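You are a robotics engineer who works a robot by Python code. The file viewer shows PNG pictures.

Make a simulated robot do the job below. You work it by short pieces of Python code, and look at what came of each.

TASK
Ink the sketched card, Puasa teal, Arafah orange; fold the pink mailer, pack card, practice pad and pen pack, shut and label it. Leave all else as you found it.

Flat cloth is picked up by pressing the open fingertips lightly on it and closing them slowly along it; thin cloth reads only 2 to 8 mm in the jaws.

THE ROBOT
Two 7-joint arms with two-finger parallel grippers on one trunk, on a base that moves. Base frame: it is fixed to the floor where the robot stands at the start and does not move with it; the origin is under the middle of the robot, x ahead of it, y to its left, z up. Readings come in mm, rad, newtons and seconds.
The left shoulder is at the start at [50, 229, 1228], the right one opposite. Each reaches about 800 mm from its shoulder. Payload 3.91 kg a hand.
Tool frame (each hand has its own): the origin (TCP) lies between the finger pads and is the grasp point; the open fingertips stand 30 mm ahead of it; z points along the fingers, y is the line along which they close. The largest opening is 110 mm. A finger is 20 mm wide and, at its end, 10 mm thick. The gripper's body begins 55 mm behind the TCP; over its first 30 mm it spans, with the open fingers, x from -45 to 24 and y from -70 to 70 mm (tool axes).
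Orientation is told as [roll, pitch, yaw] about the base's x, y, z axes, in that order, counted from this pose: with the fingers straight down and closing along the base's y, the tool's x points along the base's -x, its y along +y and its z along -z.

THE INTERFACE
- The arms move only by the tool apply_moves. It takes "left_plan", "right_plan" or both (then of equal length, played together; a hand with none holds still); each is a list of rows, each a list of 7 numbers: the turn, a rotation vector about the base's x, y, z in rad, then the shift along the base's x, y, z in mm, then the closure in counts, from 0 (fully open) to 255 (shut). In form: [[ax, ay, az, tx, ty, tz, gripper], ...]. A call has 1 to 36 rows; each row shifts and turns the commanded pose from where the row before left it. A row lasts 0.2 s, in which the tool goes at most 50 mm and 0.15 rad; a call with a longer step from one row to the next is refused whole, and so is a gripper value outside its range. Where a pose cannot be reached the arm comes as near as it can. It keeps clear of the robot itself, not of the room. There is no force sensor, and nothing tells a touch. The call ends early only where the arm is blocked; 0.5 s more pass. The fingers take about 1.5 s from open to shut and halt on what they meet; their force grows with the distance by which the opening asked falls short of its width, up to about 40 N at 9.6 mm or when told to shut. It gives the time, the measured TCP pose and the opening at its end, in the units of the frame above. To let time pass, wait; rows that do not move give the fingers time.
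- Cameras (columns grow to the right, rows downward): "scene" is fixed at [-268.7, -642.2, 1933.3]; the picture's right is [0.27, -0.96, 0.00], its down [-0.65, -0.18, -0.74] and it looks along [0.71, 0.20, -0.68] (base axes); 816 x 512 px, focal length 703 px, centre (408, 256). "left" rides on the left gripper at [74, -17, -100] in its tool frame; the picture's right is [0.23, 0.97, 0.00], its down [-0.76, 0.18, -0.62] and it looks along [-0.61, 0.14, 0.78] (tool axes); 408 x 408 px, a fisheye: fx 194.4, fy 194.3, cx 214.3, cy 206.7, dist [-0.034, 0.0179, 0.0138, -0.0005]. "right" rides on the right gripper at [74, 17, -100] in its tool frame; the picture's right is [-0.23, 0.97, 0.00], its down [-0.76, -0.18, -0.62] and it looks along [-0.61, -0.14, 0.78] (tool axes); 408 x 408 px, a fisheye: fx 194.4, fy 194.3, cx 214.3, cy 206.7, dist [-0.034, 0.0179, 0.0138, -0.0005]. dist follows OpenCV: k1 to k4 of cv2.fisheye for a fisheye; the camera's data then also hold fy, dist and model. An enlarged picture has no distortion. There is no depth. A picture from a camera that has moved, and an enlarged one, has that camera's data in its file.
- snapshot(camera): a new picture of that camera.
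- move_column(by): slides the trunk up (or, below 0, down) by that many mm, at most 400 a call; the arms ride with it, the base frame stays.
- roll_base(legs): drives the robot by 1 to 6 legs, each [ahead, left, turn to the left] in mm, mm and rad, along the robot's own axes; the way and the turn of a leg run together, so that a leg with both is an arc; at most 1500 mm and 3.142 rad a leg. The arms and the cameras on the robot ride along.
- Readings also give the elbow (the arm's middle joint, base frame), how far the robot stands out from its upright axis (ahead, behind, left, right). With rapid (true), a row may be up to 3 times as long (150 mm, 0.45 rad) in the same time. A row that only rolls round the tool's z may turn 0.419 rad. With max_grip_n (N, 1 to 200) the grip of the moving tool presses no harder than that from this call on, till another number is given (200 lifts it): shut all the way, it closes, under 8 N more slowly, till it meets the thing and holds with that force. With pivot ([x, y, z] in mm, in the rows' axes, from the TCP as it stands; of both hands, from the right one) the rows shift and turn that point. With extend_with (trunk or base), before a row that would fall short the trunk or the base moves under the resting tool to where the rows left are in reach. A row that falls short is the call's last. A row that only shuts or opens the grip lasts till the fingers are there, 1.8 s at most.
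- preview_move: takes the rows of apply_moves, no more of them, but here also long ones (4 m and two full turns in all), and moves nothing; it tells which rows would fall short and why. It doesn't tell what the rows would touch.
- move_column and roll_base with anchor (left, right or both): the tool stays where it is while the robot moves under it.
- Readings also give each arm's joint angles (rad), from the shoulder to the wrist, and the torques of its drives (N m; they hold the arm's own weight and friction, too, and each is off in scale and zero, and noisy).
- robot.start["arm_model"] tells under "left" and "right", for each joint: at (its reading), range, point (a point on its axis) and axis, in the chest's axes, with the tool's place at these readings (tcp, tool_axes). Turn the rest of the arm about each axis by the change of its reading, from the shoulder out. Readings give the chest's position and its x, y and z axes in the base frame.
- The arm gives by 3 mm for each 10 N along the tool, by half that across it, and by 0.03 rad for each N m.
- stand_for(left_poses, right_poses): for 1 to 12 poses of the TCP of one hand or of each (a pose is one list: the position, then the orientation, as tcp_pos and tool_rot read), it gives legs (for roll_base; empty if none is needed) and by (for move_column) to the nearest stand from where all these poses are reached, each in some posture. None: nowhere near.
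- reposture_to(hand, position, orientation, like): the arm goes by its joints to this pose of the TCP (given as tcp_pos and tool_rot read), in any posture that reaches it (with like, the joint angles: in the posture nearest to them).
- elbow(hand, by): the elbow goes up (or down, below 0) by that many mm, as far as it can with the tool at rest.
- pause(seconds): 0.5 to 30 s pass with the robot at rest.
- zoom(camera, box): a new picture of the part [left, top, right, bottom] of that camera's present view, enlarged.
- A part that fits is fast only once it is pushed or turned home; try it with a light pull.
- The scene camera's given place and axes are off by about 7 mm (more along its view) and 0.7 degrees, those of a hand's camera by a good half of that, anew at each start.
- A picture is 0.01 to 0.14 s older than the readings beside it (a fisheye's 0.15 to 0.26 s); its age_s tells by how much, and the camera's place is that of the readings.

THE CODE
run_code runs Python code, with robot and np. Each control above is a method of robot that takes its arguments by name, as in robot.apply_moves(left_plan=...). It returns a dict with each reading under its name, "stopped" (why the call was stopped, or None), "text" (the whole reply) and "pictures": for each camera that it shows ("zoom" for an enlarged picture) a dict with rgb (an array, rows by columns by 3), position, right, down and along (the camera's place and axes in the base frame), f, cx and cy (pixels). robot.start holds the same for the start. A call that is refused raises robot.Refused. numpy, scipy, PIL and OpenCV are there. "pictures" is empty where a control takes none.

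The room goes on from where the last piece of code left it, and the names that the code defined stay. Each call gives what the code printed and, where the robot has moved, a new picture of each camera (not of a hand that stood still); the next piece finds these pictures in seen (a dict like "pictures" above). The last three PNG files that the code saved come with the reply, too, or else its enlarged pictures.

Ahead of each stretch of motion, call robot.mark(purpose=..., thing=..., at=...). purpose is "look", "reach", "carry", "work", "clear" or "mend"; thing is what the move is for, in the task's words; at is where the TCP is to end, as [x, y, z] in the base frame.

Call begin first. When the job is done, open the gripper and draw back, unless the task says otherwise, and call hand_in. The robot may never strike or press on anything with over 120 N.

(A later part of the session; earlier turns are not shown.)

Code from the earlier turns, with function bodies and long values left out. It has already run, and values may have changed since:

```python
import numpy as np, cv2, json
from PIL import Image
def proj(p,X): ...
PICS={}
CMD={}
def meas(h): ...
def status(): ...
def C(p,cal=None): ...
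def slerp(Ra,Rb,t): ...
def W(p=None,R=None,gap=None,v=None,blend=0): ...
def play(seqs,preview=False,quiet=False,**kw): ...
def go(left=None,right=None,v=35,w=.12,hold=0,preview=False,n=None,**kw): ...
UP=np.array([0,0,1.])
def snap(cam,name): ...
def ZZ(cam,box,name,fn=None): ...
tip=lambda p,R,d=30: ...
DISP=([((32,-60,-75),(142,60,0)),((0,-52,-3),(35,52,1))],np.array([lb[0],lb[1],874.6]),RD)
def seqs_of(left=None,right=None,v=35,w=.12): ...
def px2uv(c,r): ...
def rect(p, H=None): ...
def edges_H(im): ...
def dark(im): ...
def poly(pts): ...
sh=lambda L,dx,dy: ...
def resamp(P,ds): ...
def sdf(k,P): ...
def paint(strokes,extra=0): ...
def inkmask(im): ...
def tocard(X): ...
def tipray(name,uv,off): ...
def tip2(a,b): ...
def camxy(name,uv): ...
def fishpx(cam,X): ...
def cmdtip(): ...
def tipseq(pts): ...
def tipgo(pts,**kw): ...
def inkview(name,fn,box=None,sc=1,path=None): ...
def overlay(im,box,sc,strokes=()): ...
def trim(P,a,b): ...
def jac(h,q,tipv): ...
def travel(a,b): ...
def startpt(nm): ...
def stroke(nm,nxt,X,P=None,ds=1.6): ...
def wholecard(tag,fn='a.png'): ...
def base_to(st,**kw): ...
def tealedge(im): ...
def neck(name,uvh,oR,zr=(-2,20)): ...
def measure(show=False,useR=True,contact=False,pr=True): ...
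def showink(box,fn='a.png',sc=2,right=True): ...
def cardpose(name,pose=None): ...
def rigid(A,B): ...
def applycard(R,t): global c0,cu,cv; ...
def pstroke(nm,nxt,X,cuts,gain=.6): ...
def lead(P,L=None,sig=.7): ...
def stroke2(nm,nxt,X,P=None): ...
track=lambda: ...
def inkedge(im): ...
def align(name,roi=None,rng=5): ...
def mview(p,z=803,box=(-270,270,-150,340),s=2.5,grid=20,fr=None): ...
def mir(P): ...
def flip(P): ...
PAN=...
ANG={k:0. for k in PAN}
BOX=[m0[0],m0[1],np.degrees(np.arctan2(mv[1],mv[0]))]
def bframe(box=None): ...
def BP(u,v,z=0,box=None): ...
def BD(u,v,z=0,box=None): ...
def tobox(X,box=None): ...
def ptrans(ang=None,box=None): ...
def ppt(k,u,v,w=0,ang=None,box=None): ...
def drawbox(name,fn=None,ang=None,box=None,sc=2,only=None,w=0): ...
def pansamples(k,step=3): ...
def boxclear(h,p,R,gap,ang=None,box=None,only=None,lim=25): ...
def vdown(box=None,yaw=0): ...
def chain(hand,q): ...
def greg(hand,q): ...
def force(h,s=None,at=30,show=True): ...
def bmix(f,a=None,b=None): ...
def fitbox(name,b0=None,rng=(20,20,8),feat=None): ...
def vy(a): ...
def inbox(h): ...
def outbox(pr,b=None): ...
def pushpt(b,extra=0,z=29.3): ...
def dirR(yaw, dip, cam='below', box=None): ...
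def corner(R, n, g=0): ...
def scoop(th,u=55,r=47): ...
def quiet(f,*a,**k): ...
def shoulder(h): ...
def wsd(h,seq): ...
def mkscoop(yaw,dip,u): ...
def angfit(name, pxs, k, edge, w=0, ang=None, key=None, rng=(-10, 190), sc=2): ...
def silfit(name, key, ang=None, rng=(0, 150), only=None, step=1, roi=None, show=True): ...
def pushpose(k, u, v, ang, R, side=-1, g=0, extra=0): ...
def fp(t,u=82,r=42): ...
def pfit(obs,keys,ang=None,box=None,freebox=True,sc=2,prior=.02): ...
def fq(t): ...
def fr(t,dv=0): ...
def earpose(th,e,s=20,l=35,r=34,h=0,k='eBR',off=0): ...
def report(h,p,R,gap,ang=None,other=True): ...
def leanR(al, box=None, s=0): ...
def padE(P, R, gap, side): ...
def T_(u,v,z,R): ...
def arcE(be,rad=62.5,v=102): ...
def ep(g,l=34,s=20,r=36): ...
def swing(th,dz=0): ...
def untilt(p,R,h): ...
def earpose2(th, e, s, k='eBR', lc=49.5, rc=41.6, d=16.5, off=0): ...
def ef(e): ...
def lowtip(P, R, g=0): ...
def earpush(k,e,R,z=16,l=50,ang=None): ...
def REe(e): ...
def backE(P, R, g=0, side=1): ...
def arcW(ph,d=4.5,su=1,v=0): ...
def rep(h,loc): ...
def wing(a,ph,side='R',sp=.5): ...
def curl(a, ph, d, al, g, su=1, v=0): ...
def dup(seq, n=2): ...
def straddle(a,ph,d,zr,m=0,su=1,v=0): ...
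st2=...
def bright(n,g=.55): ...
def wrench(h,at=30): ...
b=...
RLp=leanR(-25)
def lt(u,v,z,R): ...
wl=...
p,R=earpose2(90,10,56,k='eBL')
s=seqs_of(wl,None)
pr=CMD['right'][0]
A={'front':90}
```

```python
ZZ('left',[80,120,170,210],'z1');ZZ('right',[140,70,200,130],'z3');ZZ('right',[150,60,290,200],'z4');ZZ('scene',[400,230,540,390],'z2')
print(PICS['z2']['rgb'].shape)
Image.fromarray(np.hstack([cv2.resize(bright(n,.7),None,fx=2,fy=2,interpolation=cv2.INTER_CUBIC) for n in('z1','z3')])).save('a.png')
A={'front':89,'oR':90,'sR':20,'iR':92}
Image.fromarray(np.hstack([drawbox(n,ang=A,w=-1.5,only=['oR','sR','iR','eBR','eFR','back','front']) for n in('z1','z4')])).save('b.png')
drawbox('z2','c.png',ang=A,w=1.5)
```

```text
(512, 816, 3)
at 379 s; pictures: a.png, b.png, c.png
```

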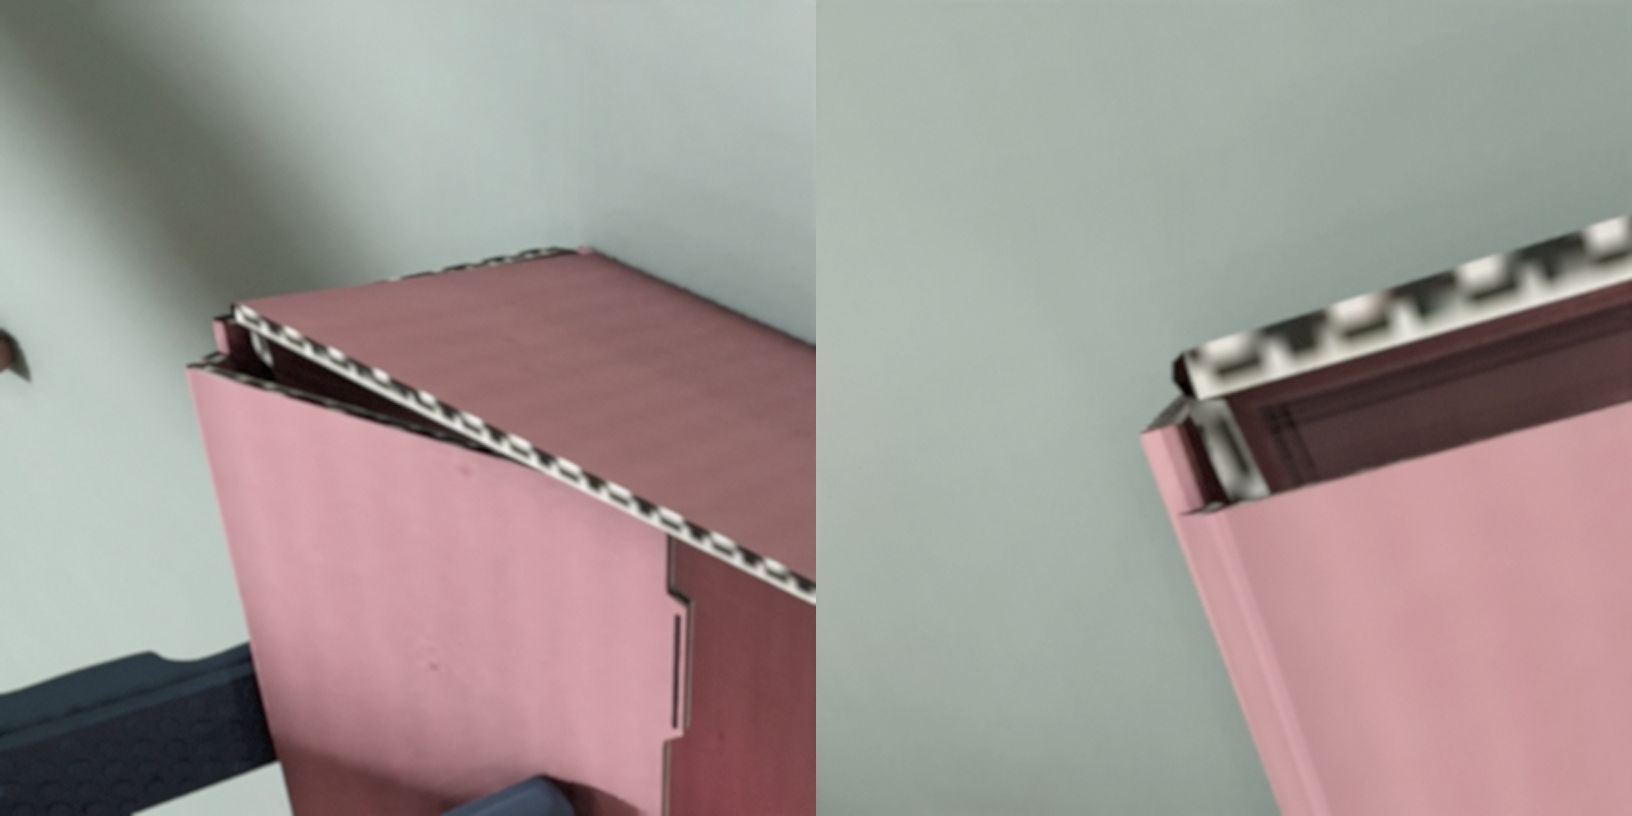

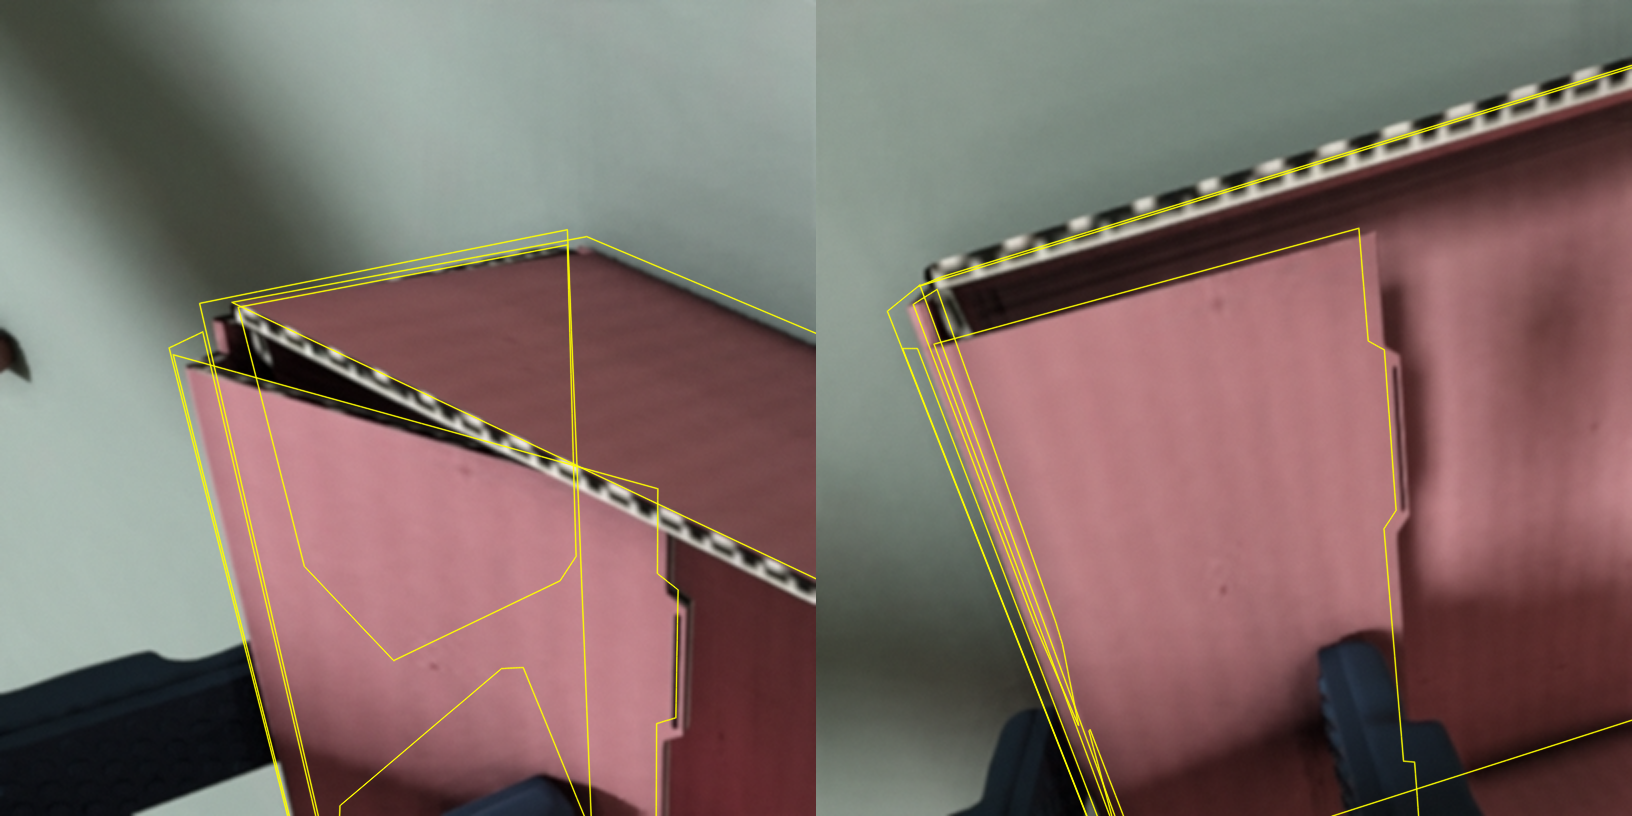

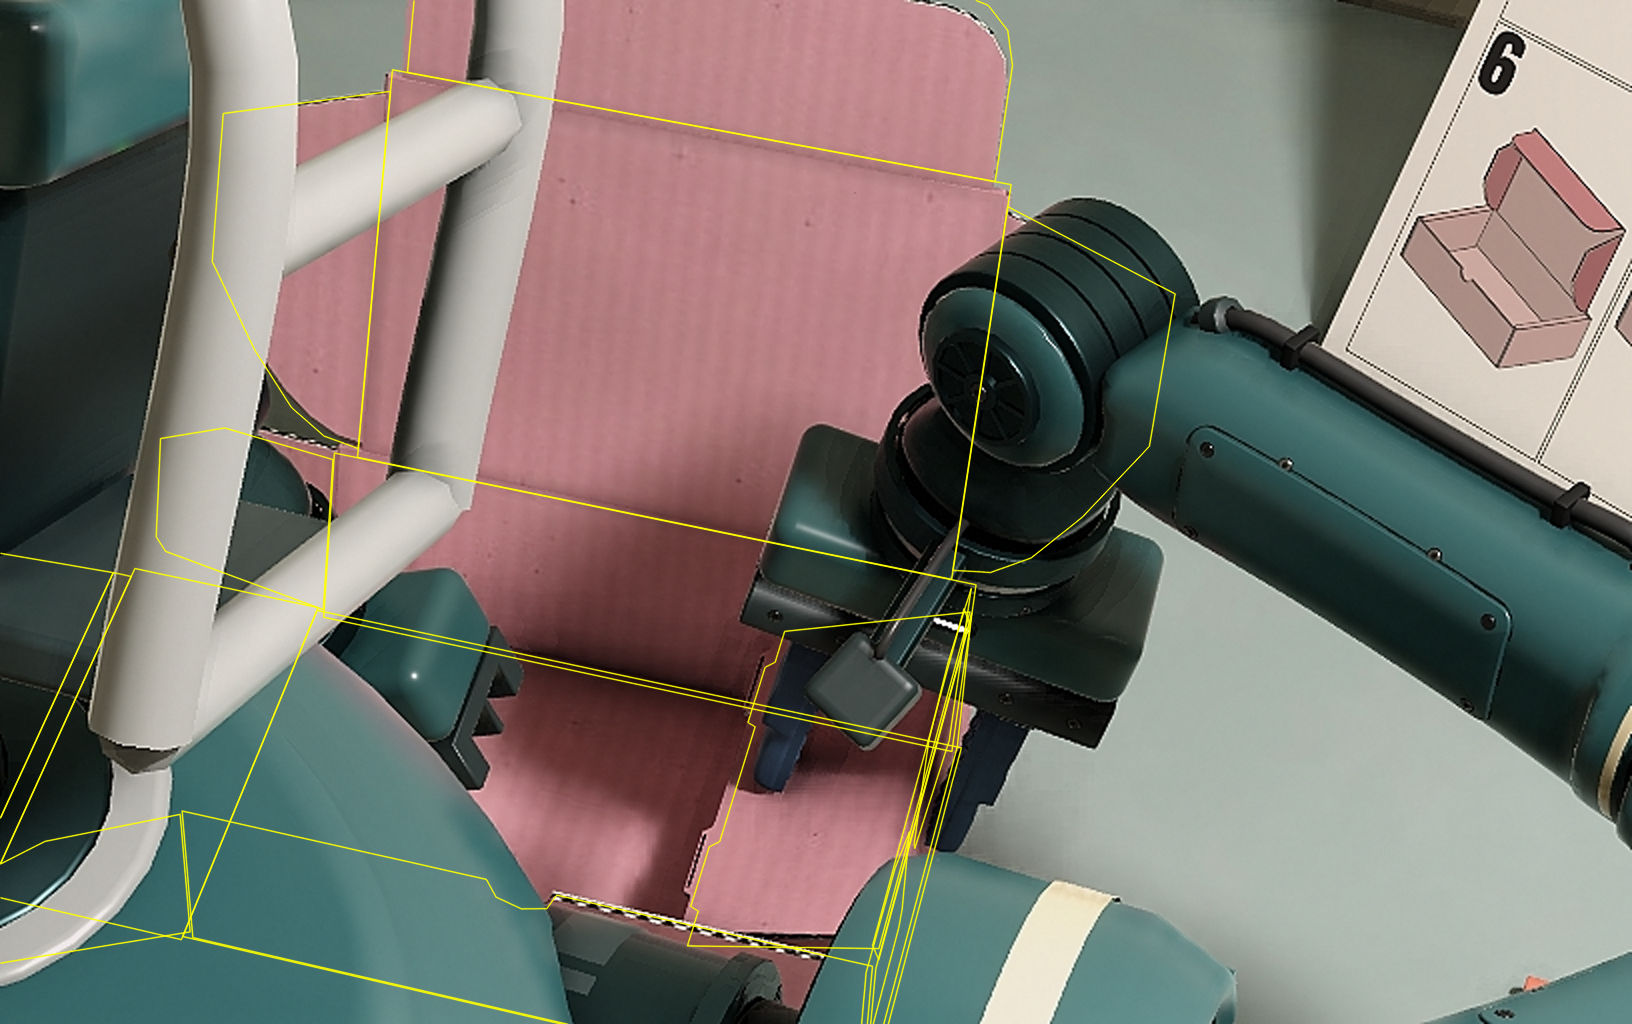

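```python
BOX[:]=[619.,-434.3,-0.5];ANG.update({'oR':92,'sR':17,'iR':94,'back':75.5,'front':88})
def eL(th,e,s=56,off=0,back=0): p,R=earpose2(th,e,s,k='eBL',off=off);return p-R[:,2]*back,R
pa,Ra=eL(75.5,14,56,-13,52)
Rm=slerp(CMD['left'][1],Ra,.3)
wl=[W(lt(-18,-94,56,RLp),RLp,0,v=14,blend=4),W(lt(-30,-92,88,RLp),RLp,0,v=30,blend=10),W(lt(-110,-25,92,Rm),Rm,20,blend=30),W(pa,Ra,56,blend=10),W(*eL(75.5,14,56,-13),56,v=16)]
for p,R,c in seqs_of(wl,None,v=42,w=.14)['left']: print(np.round(tobox(p+30*R[:,2])),report('left',p,R,110*(1-c/255)))
r=go(left=wl+[W(*eL(75.5,14)),W(*eL(90,14))],preview=True,v=42,w=.14)
```

```text
[-16. -87.  53.] {'z': 49, 'sheet': 420, 'pen': 315, 'disp': 230, 'oth': 54, 'ws': 322, 'box': {'front': 1.6}}
[-23. -93.  70.] {'z': 66, 'sheet': 432, 'pen': 327, 'disp': 235, 'oth': 64, 'ws': 307, 'box': {'front': 7.9}}
[-43. -81.  89.] {'z': 80, 'sheet': 433, 'pen': 338, 'disp': 219, 'oth': 81, 'ws': 303, 'box': {'front': 14.5}}
[-73. -56.  90.] {'z': 80, 'sheet': 431, 'pen': 362, 'disp': 184, 'oth': 106, 'ws': 313, 'box': {}}
[-100.  -32.   91.] {'z': 81, 'sheet': 432, 'pen': 386, 'disp': 156, 'oth': 134, 'ws': 329, 'box': {}}
[-117.  -12.   89.] {'z': 71, 'sheet': 430, 'pen': 389, 'disp': 135, 'oth': 136, 'ws': 347, 'box': {}}
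[-129.    6.   86.] {'z': 68, 'sheet': 429, 'pen': 401, 'disp': 115, 'oth': 150, 'ws': 366, 'box': {}}
[-139.   23.   83.] {'z': 65, 'sheet': 428, 'pen': 412, 'disp': 92, 'oth': 164, 'ws': 385, 'box': {}}
[-150.   41.   80.] {'z': 62, 'sheet': 424, 'pen': 425, 'disp': 74, 'oth': 178, 'ws': 406, 'box': {}}
[-161.   58.   77.] {'z': 60, 'sheet': 420, 'pen': 439, 'disp': 61, 'oth': 193, 'ws': 427, 'box': {}}
[-172.   75.   73.] {'z': 58, 'sheet': 417, 'pen': 454, 'disp': 51, 'oth': 210, 'ws': 449, 'box': {}}
[-172.   84.   61.] {'z': 47, 'sheet': 409, 'pen': 454, 'disp': 43, 'oth': 216, 'ws': 463, 'box': {}}
[-163.   83.   48.] {'z': 33, 'sheet': 400, 'pen': 444, 'disp': 36, 'oth': 208, 'ws': 465, 'box': {'eBL': 8.8}}
[-154.   82.   34.] {'z': 20, 'sheet': 392, 'pen': 434, 'disp': 35, 'oth': 200, 'ws': 468, 'box': {'eBL': 8.8}}
[-150.   81.   28.] {'z': 14, 'sheet': 388, 'pen': 429, 'disp': 35, 'oth': 196, 'ws': 469, 'box': {'eBL': 8.8}}
17 rows; every row is in reach
at 379 s; pictures: scene
```

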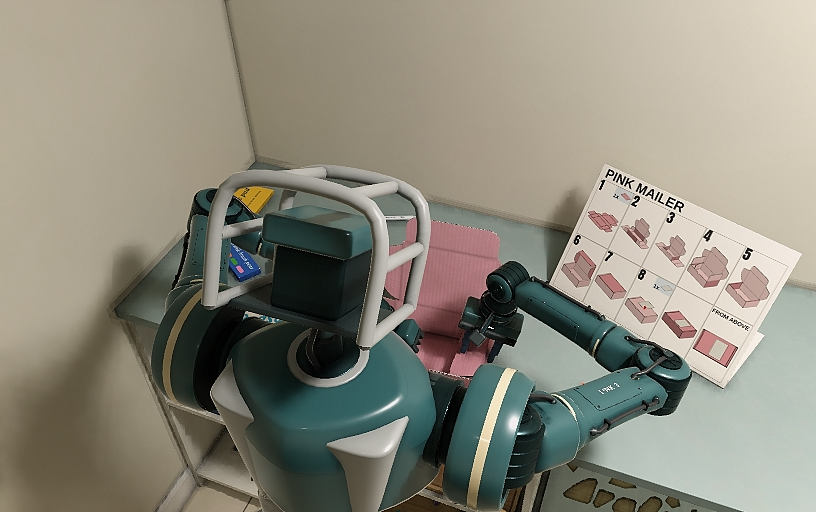

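```python
import inspect
status()
snap('scene','s_now');snap('left','l_now');snap('right','r_now')
p=C('s_now');print(np.round(proj(p,np.array([BP(-250,-140,0),BP(250,-140,0),BP(250,300,200),BP(-250,300,200)]))))
ZZ('scene',[330,170,600,400],'s_z')
Image.fromarray(C('s_z')['rgb']).save('a.png')
drawbox('l_now','b.png',ANG);drawbox('r_now','c.png',ANG)
for w_ in wl: print(np.round(tobox(w_['p']),1),np.round(w_['R'][:,2],2),w_['gap'],w_['v'],w_['blend'])
force('left');force('right')
```

```text
t=379.2 stop=None base=[207.2, -392.1, -0.101] chest_z=1167
 l p=[ 535.9 -406.2  877.8] rpy=[-0.441, -0.001, -0.009] gap=0.0  err=[-2.6  0.4  0.6] rerr=[-0.005 -0.001 -0.   ] q=[ 1.53  0.57 -1.96  2.15  1.22 -0.82  1.76] elbow=[ 563.  -40. 1147.]
 r p=[ 617.1 -530.3  883.2] rpy=[0.207, -0.008, -0.012] gap=45.1  err=[-0.7  0.2  2.9] rerr=[ 0.006 -0.008 -0.002] q=[ 1.22  0.66 -1.45  1.84  1.37 -1.36  1.07] elbow=[ 455. -823. 1084.]
[[294. 388.]
 [544. 449.]
 [586. 219.]
 [361. 181.]]
[-30.7 -94.   83.2] [-0.   -0.42 -0.91] 0 14 4
[-42.7 -92.  115.2] [-0.   -0.42 -0.91] 0 30 10
[-124.   -24.9  118.5] [-0.01 -0.47 -0.88] 20 None 30
[-194.7   87.6   96.4] [-0.08 -0.54 -0.84] 56 None 10
[-166.5   83.6   52.9] [-0.08 -0.54 -0.84] 56 16 0
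left force on hand (box u,v,z) [ 0.4 -3.7 -1.2] dtau [ 2.12  0.69  0.79 -2.2  -0.3  -0.1  -0.04]
right force on hand (box u,v,z) [ 2.3 -0.1 10.2] dtau [-2.37 -0.62 -4.01 -0.11 -0.05  0.06  0.  ]
at 379 s; pictures: a.png, b.png, c.png
```

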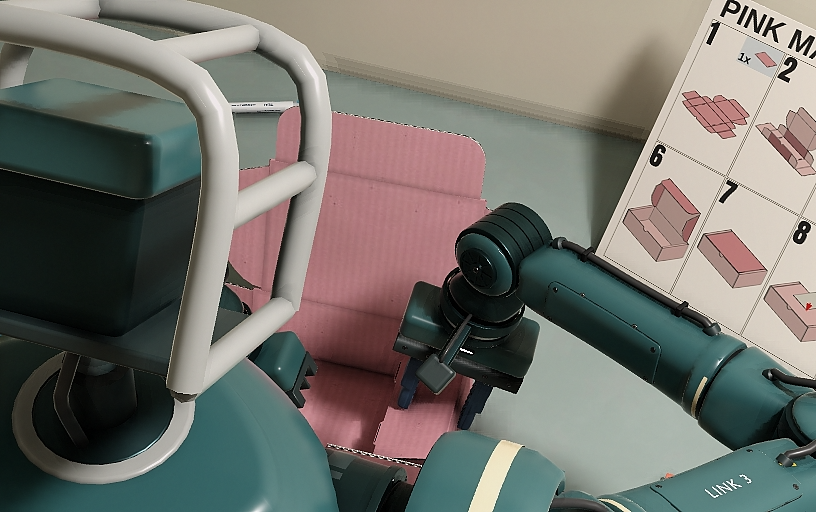

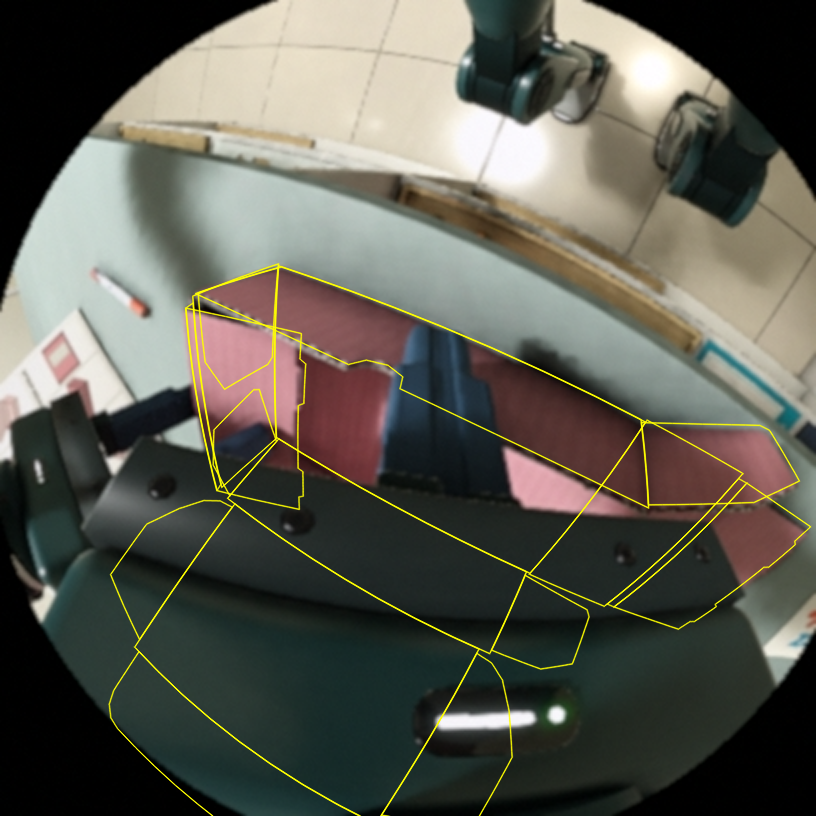

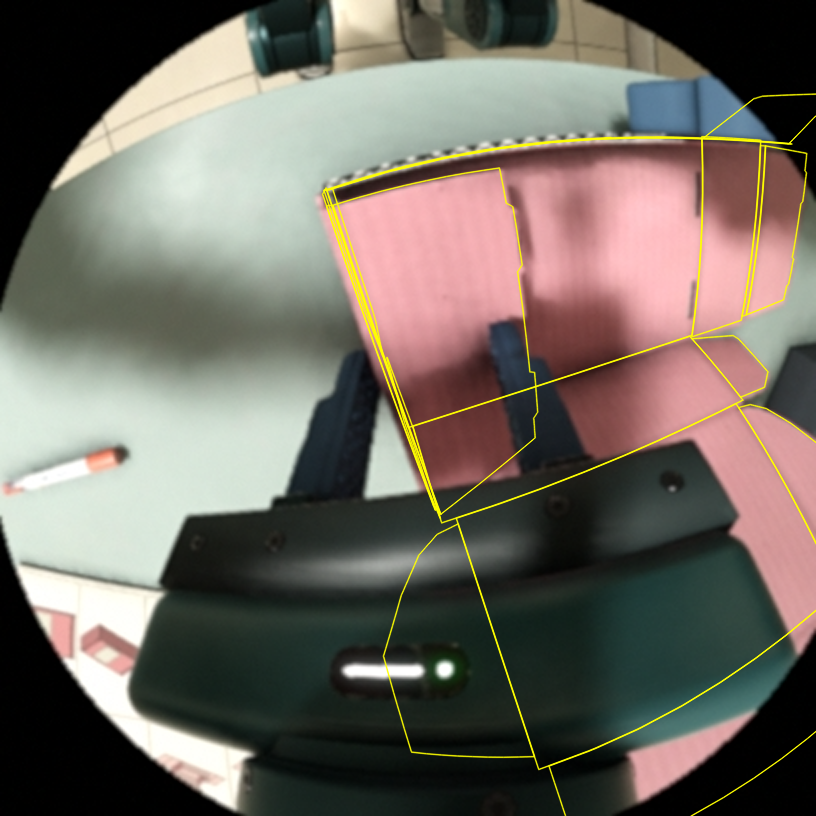

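```python
robot.mark(purpose='mend',thing='pink mailer back wall',at=[float(x) for x in wl[-1]['p']])
r=go(left=wl,v=42,w=.14)
snap('left','l_e1');snap('right','r_e1')
ZZ('scene',[330,170,600,400],'s_z')
Image.fromarray(C('s_z')['rgb']).save('a.png')
drawbox('l_e1','b.png',ANG);drawbox('r_e1','c.png',ANG)
force('left');force('right')
```

```text
t=382.9 stop=None base=[207.2, -392.1, -0.101] chest_z=1169
 l p=[ 703.7 -267.3  851.5] rpy=[-0.284, -0.515, -1.186] gap=56.2  err=[-0.3  1.2 -1.4] rerr=[-0.002  0.    -0.001] q=[ 1.36  0.84 -1.77  1.52  2.01 -0.91 -0.73] elbow=[ 513.   30. 1118.]
 r p=[ 617.9 -529.3  879.3] rpy=[0.205, -0.004, -0.012] gap=44.3  err=[ 0.1  1.2 -1. ] rerr=[ 0.004 -0.004 -0.002] q=[ 1.21  0.66 -1.46  1.84  1.36 -1.36  1.06] elbow=[ 457. -825. 1079.]
left force on hand (box u,v,z) [ 1.2 -1.  -1.5] dtau [ 1.57  0.81  0.16 -0.39 -0.08  0.2  -0.04]
right force on hand (box u,v,z) [ 0.4 -0.1  2.6] dtau [-0.3   0.06 -1.16  0.01 -0.06  0.03 -0.04]
at 383 s; pictures: scene, right, left, a.png, b.png, c.png
```

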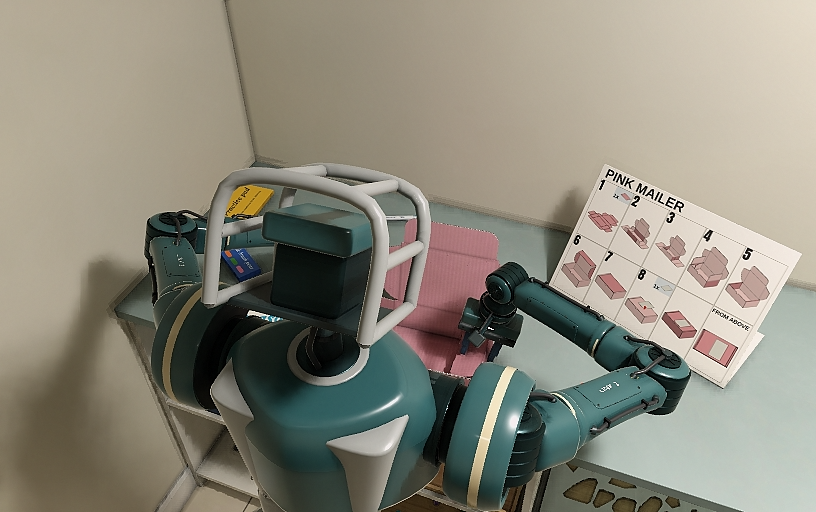

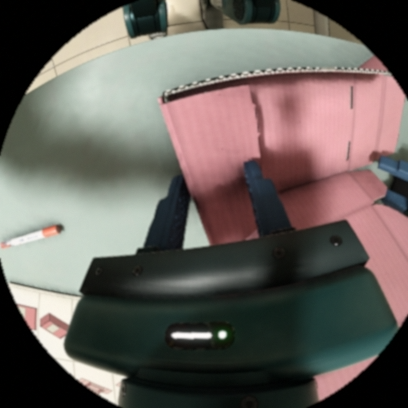

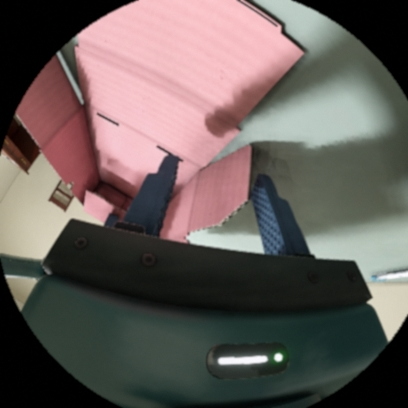

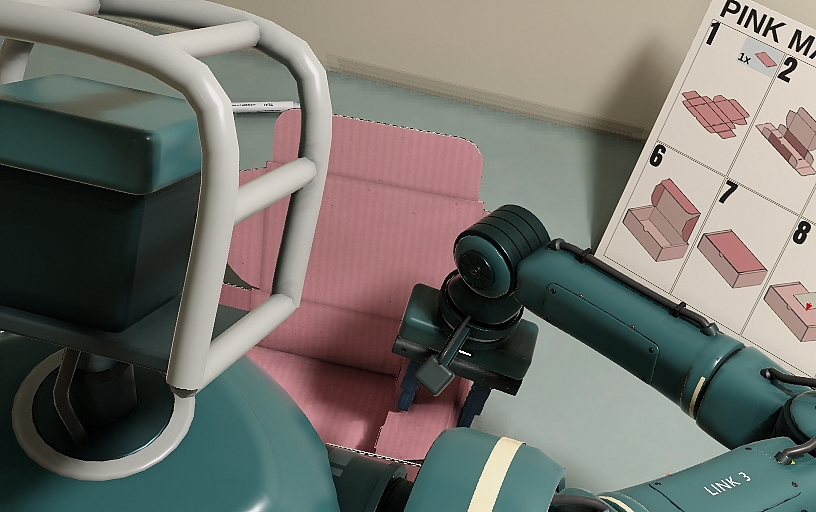

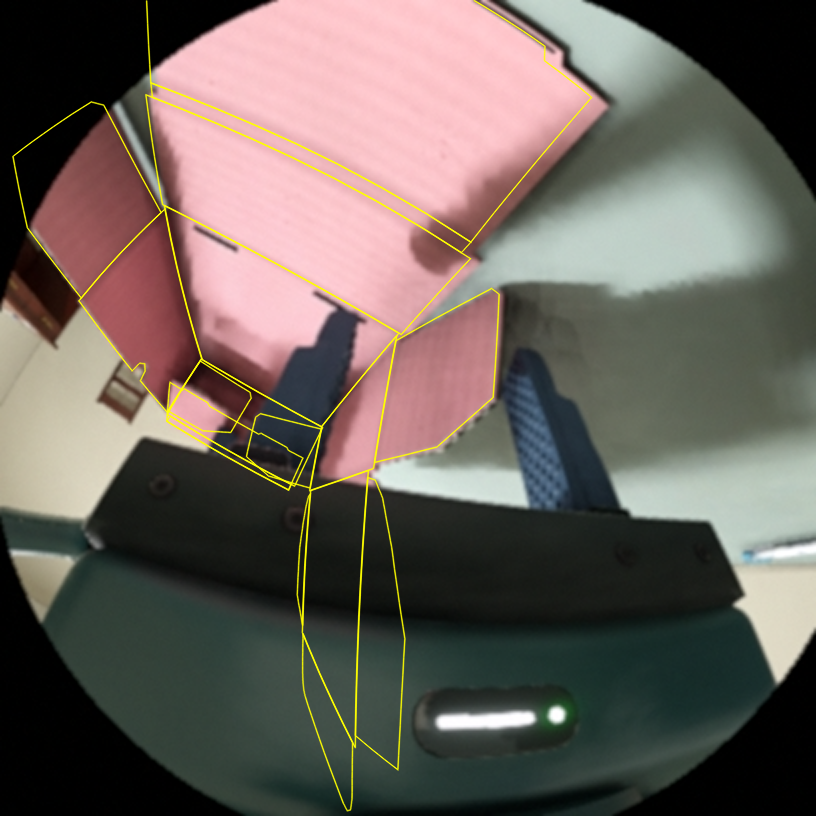

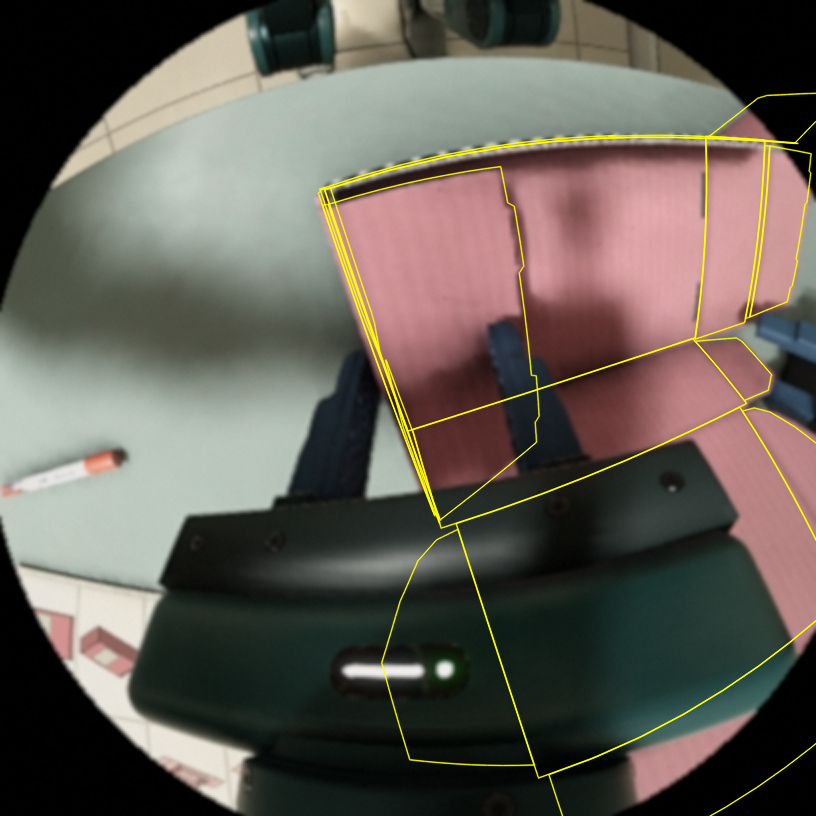

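```python
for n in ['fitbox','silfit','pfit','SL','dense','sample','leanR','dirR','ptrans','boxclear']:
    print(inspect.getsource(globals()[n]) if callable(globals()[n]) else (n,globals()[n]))
print(PAN)
ZZ('right',[140,40,400,300],'r_z');drawbox('r_z','a.png',ANG,sc=1)
ZZ('left',[0,40,290,300],'l_z');drawbox('l_z','b.png',ANG,sc=1)
drawbox('s_z','c.png',ANG,sc=1)
```

```text
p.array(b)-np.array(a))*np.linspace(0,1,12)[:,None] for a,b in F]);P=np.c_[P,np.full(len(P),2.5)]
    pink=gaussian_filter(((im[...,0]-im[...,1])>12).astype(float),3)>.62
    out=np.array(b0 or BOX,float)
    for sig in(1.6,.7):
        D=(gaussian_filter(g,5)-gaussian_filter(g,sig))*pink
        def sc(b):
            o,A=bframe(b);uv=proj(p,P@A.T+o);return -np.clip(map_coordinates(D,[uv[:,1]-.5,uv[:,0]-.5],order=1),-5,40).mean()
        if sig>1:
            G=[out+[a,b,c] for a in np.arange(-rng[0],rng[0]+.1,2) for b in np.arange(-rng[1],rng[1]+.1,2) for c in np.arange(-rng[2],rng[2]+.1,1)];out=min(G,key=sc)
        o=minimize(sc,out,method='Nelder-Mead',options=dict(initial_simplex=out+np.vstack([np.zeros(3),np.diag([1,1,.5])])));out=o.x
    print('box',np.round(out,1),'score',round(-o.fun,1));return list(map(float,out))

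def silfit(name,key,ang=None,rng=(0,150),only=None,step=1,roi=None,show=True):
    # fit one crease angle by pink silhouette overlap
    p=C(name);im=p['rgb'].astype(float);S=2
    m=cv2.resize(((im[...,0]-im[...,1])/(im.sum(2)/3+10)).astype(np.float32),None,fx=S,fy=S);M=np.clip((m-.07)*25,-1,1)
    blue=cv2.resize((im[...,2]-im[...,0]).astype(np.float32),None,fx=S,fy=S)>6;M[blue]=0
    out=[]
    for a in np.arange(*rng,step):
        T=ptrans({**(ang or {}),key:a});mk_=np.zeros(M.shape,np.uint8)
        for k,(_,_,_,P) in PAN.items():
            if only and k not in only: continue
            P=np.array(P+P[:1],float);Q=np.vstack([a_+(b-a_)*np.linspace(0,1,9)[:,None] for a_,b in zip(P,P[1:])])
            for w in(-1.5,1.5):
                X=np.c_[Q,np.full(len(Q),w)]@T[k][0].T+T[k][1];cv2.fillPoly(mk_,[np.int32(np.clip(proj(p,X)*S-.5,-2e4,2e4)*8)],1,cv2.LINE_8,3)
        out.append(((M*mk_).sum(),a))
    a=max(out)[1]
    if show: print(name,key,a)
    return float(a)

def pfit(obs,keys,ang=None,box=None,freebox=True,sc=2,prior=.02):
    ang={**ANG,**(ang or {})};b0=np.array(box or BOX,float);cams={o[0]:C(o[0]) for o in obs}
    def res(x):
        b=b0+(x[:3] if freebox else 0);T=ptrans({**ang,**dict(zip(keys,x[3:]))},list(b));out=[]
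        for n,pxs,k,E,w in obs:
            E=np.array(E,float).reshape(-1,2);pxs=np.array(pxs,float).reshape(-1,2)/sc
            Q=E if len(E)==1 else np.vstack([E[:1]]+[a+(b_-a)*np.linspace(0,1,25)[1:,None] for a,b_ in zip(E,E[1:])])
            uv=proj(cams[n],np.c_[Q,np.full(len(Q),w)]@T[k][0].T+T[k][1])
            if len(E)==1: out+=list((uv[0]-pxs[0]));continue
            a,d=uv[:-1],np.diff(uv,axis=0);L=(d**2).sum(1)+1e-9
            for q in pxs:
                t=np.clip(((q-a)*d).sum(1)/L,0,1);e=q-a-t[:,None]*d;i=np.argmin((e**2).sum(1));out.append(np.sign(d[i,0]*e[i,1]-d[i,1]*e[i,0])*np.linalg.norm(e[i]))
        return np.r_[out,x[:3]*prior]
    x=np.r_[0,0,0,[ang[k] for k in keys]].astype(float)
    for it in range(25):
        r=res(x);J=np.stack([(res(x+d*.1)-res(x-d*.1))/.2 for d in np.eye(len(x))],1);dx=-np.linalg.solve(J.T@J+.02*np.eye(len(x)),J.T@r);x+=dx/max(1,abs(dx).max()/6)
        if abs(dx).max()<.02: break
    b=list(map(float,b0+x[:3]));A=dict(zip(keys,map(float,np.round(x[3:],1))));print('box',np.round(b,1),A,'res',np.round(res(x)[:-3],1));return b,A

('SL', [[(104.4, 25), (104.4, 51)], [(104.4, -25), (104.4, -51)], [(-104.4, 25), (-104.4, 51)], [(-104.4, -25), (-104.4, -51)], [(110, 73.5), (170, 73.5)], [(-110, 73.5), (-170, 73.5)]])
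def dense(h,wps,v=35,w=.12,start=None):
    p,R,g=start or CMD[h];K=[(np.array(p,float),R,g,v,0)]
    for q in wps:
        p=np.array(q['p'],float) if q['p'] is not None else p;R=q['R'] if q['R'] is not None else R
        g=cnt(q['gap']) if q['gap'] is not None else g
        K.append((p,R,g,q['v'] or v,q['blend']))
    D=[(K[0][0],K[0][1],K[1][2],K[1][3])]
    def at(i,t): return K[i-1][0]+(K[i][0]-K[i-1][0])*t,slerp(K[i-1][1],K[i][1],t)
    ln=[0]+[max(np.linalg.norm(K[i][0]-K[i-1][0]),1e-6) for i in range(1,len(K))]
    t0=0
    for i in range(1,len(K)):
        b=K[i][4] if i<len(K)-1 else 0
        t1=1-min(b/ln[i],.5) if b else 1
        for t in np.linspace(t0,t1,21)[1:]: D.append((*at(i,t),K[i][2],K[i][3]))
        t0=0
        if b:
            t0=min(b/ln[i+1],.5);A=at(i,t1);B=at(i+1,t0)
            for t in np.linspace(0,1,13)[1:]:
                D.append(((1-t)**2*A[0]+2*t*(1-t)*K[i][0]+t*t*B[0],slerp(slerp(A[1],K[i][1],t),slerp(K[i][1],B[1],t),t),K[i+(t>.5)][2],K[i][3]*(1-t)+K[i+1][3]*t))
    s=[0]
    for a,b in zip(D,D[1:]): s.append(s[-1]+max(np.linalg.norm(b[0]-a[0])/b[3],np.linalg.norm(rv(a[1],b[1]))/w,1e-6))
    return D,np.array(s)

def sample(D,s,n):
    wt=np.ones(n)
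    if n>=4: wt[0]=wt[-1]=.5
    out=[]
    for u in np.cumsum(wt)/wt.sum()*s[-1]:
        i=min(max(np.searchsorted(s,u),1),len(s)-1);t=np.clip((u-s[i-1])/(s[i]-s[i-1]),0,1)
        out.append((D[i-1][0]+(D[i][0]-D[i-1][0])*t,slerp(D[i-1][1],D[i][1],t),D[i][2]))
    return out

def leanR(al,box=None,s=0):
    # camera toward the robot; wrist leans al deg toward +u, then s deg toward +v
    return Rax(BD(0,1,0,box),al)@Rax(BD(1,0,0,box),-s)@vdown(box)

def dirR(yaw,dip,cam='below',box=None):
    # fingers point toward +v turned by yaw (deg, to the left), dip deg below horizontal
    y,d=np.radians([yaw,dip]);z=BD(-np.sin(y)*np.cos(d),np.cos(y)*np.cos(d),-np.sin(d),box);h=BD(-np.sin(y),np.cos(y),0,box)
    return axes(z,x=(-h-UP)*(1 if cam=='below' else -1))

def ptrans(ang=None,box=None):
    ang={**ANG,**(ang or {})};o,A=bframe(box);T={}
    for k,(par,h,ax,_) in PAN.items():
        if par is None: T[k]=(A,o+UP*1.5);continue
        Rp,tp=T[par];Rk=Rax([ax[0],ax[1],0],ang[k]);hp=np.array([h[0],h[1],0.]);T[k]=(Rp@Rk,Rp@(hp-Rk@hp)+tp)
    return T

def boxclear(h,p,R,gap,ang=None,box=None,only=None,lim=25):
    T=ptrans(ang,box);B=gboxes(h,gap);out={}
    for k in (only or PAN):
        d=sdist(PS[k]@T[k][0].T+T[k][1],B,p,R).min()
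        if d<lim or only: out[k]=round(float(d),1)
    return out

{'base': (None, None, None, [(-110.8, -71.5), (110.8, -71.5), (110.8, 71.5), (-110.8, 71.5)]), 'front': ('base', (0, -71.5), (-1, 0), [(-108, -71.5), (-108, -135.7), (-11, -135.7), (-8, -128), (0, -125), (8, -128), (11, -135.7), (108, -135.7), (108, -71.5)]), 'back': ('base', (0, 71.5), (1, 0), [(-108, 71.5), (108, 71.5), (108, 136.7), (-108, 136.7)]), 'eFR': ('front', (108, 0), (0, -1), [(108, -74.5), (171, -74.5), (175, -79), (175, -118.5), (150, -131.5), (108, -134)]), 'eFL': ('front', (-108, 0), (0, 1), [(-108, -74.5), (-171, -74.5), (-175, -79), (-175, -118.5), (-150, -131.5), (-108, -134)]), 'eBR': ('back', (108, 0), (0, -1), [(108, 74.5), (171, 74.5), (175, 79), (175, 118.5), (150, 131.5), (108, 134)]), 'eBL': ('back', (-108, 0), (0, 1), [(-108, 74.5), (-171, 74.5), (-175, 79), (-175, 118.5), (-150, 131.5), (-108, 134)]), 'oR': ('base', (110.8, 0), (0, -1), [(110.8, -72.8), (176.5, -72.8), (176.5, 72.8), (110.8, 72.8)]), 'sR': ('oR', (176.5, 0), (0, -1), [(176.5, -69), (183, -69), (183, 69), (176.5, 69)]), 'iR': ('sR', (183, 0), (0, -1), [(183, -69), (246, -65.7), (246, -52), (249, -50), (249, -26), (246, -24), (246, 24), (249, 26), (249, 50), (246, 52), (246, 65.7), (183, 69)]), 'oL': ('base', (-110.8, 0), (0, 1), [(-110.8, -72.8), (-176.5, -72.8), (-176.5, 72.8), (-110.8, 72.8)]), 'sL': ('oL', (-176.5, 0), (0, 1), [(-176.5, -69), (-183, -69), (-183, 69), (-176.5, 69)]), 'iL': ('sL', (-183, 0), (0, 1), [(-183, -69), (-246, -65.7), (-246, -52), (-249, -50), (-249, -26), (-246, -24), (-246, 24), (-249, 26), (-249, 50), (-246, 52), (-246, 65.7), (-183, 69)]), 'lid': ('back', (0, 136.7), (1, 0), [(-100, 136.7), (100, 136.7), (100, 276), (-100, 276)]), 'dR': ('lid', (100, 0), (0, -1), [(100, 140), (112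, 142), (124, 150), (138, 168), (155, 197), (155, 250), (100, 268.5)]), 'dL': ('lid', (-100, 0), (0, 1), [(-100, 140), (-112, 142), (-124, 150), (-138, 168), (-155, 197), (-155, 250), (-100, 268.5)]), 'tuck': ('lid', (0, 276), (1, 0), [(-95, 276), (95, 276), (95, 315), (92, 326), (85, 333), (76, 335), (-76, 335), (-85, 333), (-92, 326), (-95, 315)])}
at 383 s; pictures: a.png, b.png, c.png
```

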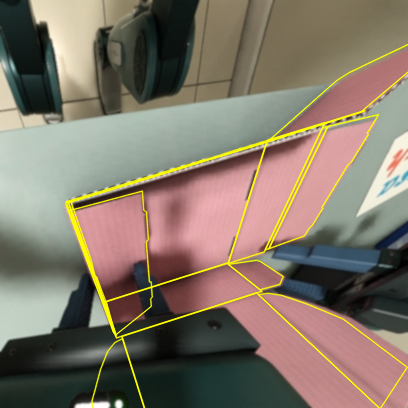

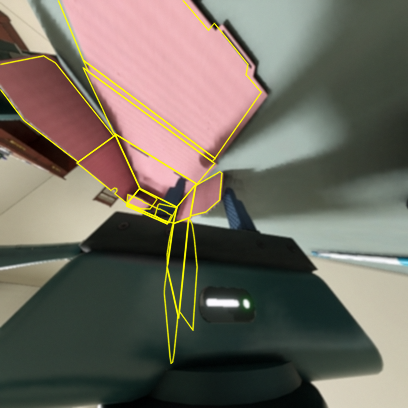

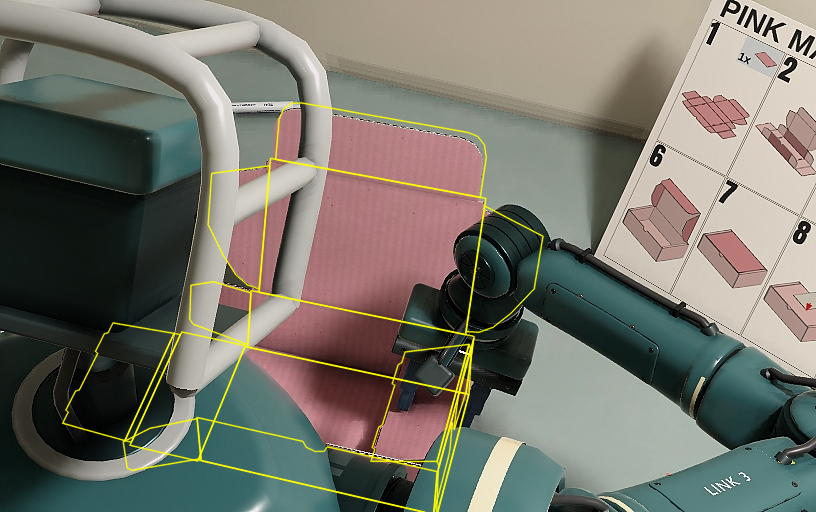

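```python
ANG['back']=76
p,R=eL(76,14)
robot.mark(purpose='mend',thing='pink mailer back wall',at=[float(x) for x in p])
p0,R0,c0_=CMD['left']
seq=[(p0+(p-p0)*f,slerp(R0,R,f),c) for f,c in zip([.15,.4,.65,.85,1,1],[160,190,220,245,255,255])]
r=play({'left':seq})
snap('left','l_e2');snap('right','r_e2')
ANG['eBL']=14
drawbox('l_e2','b.png',ANG);drawbox('r_e2','c.png',ANG)
force('left');force('right')
for x in [(90,88,42,49,0),(90,100,42,46,0),(90,111,42,43,0),(90,122,42,39,0)]+st2[5:]:
    p,R,g,al=straddle(*x);print(x,np.round(tobox(p),1),round(g,1),round(al,1))
print(np.round(tobox(CMD['right'][0]),1),CMD['right'][2],np.round(tobox(meas('right')[0]),1))
```

```text
t=384.2 stop=None base=[207.2, -392.1, -0.101] chest_z=1168
 l p=[ 692.  -270.7  855. ] rpy=[-0.265, -0.515, -1.191] gap=2.3  err=[ 0.7  0.9 -1.1] rerr=[-0.53  -0.29  -1.227] q=[ 1.4   0.87 -1.82  1.61  1.98 -0.86 -0.67] elbow=[ 514.   32. 1128.]
 r p=[ 617.7 -529.6  878.8] rpy=[0.205, -0.004, -0.01] gap=44.4  err=[-0.1  0.9 -1.5] rerr=[-0.543 -0.032 -1.256] q=[ 1.21  0.66 -1.45  1.84  1.37 -1.36  1.06] elbow=[ 456. -822. 1077.]
left force on hand (box u,v,z) [-2.3  0.4 -1.4] dtau [ 0.86 -1.05  0.56  0.68  0.52  0.28  0.03]
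right force on hand (box u,v,z) [ 1.7 -0.5  1.1] dtau [ 0.52 -0.26 -0.6   0.37  0.06  0.4  -0.03]
(90, 88, 42, 49, 0) [101.9   0.   89.4] 53.8 26.9
(90, 100, 42, 46, 0) [98.8 -0.  84.6] 51.4 20.6
(90, 111, 42, 43, 0) [96.9 -0.  79.8] 48.3 15.3
(90, 122, 42, 39, 0) [96.5 -0.  74.3] 44.5 11.5
(90, 136, 42, 34, 0) [97.3  0.  67.7] 38.1 7.5
(90, 150, 42, 29, 0) [100.   -0.   61.8] 30.2 5.2
(90, 162, 42, 25, 0) [104.1   0.   57.5] 22.4 5.7
(90, 172, 42, 24, 0) [106.2  -0.   55.8] 15.3 2.9
(90, 180, 42, 23.7, 0) [107.5  -0.   55.2] 9.5 0.0
[96.2 -0.4 80.3] 151.8631018462389 [95.3 -0.5 78.8]
at 384 s; pictures: scene, left, b.png, c.png
```

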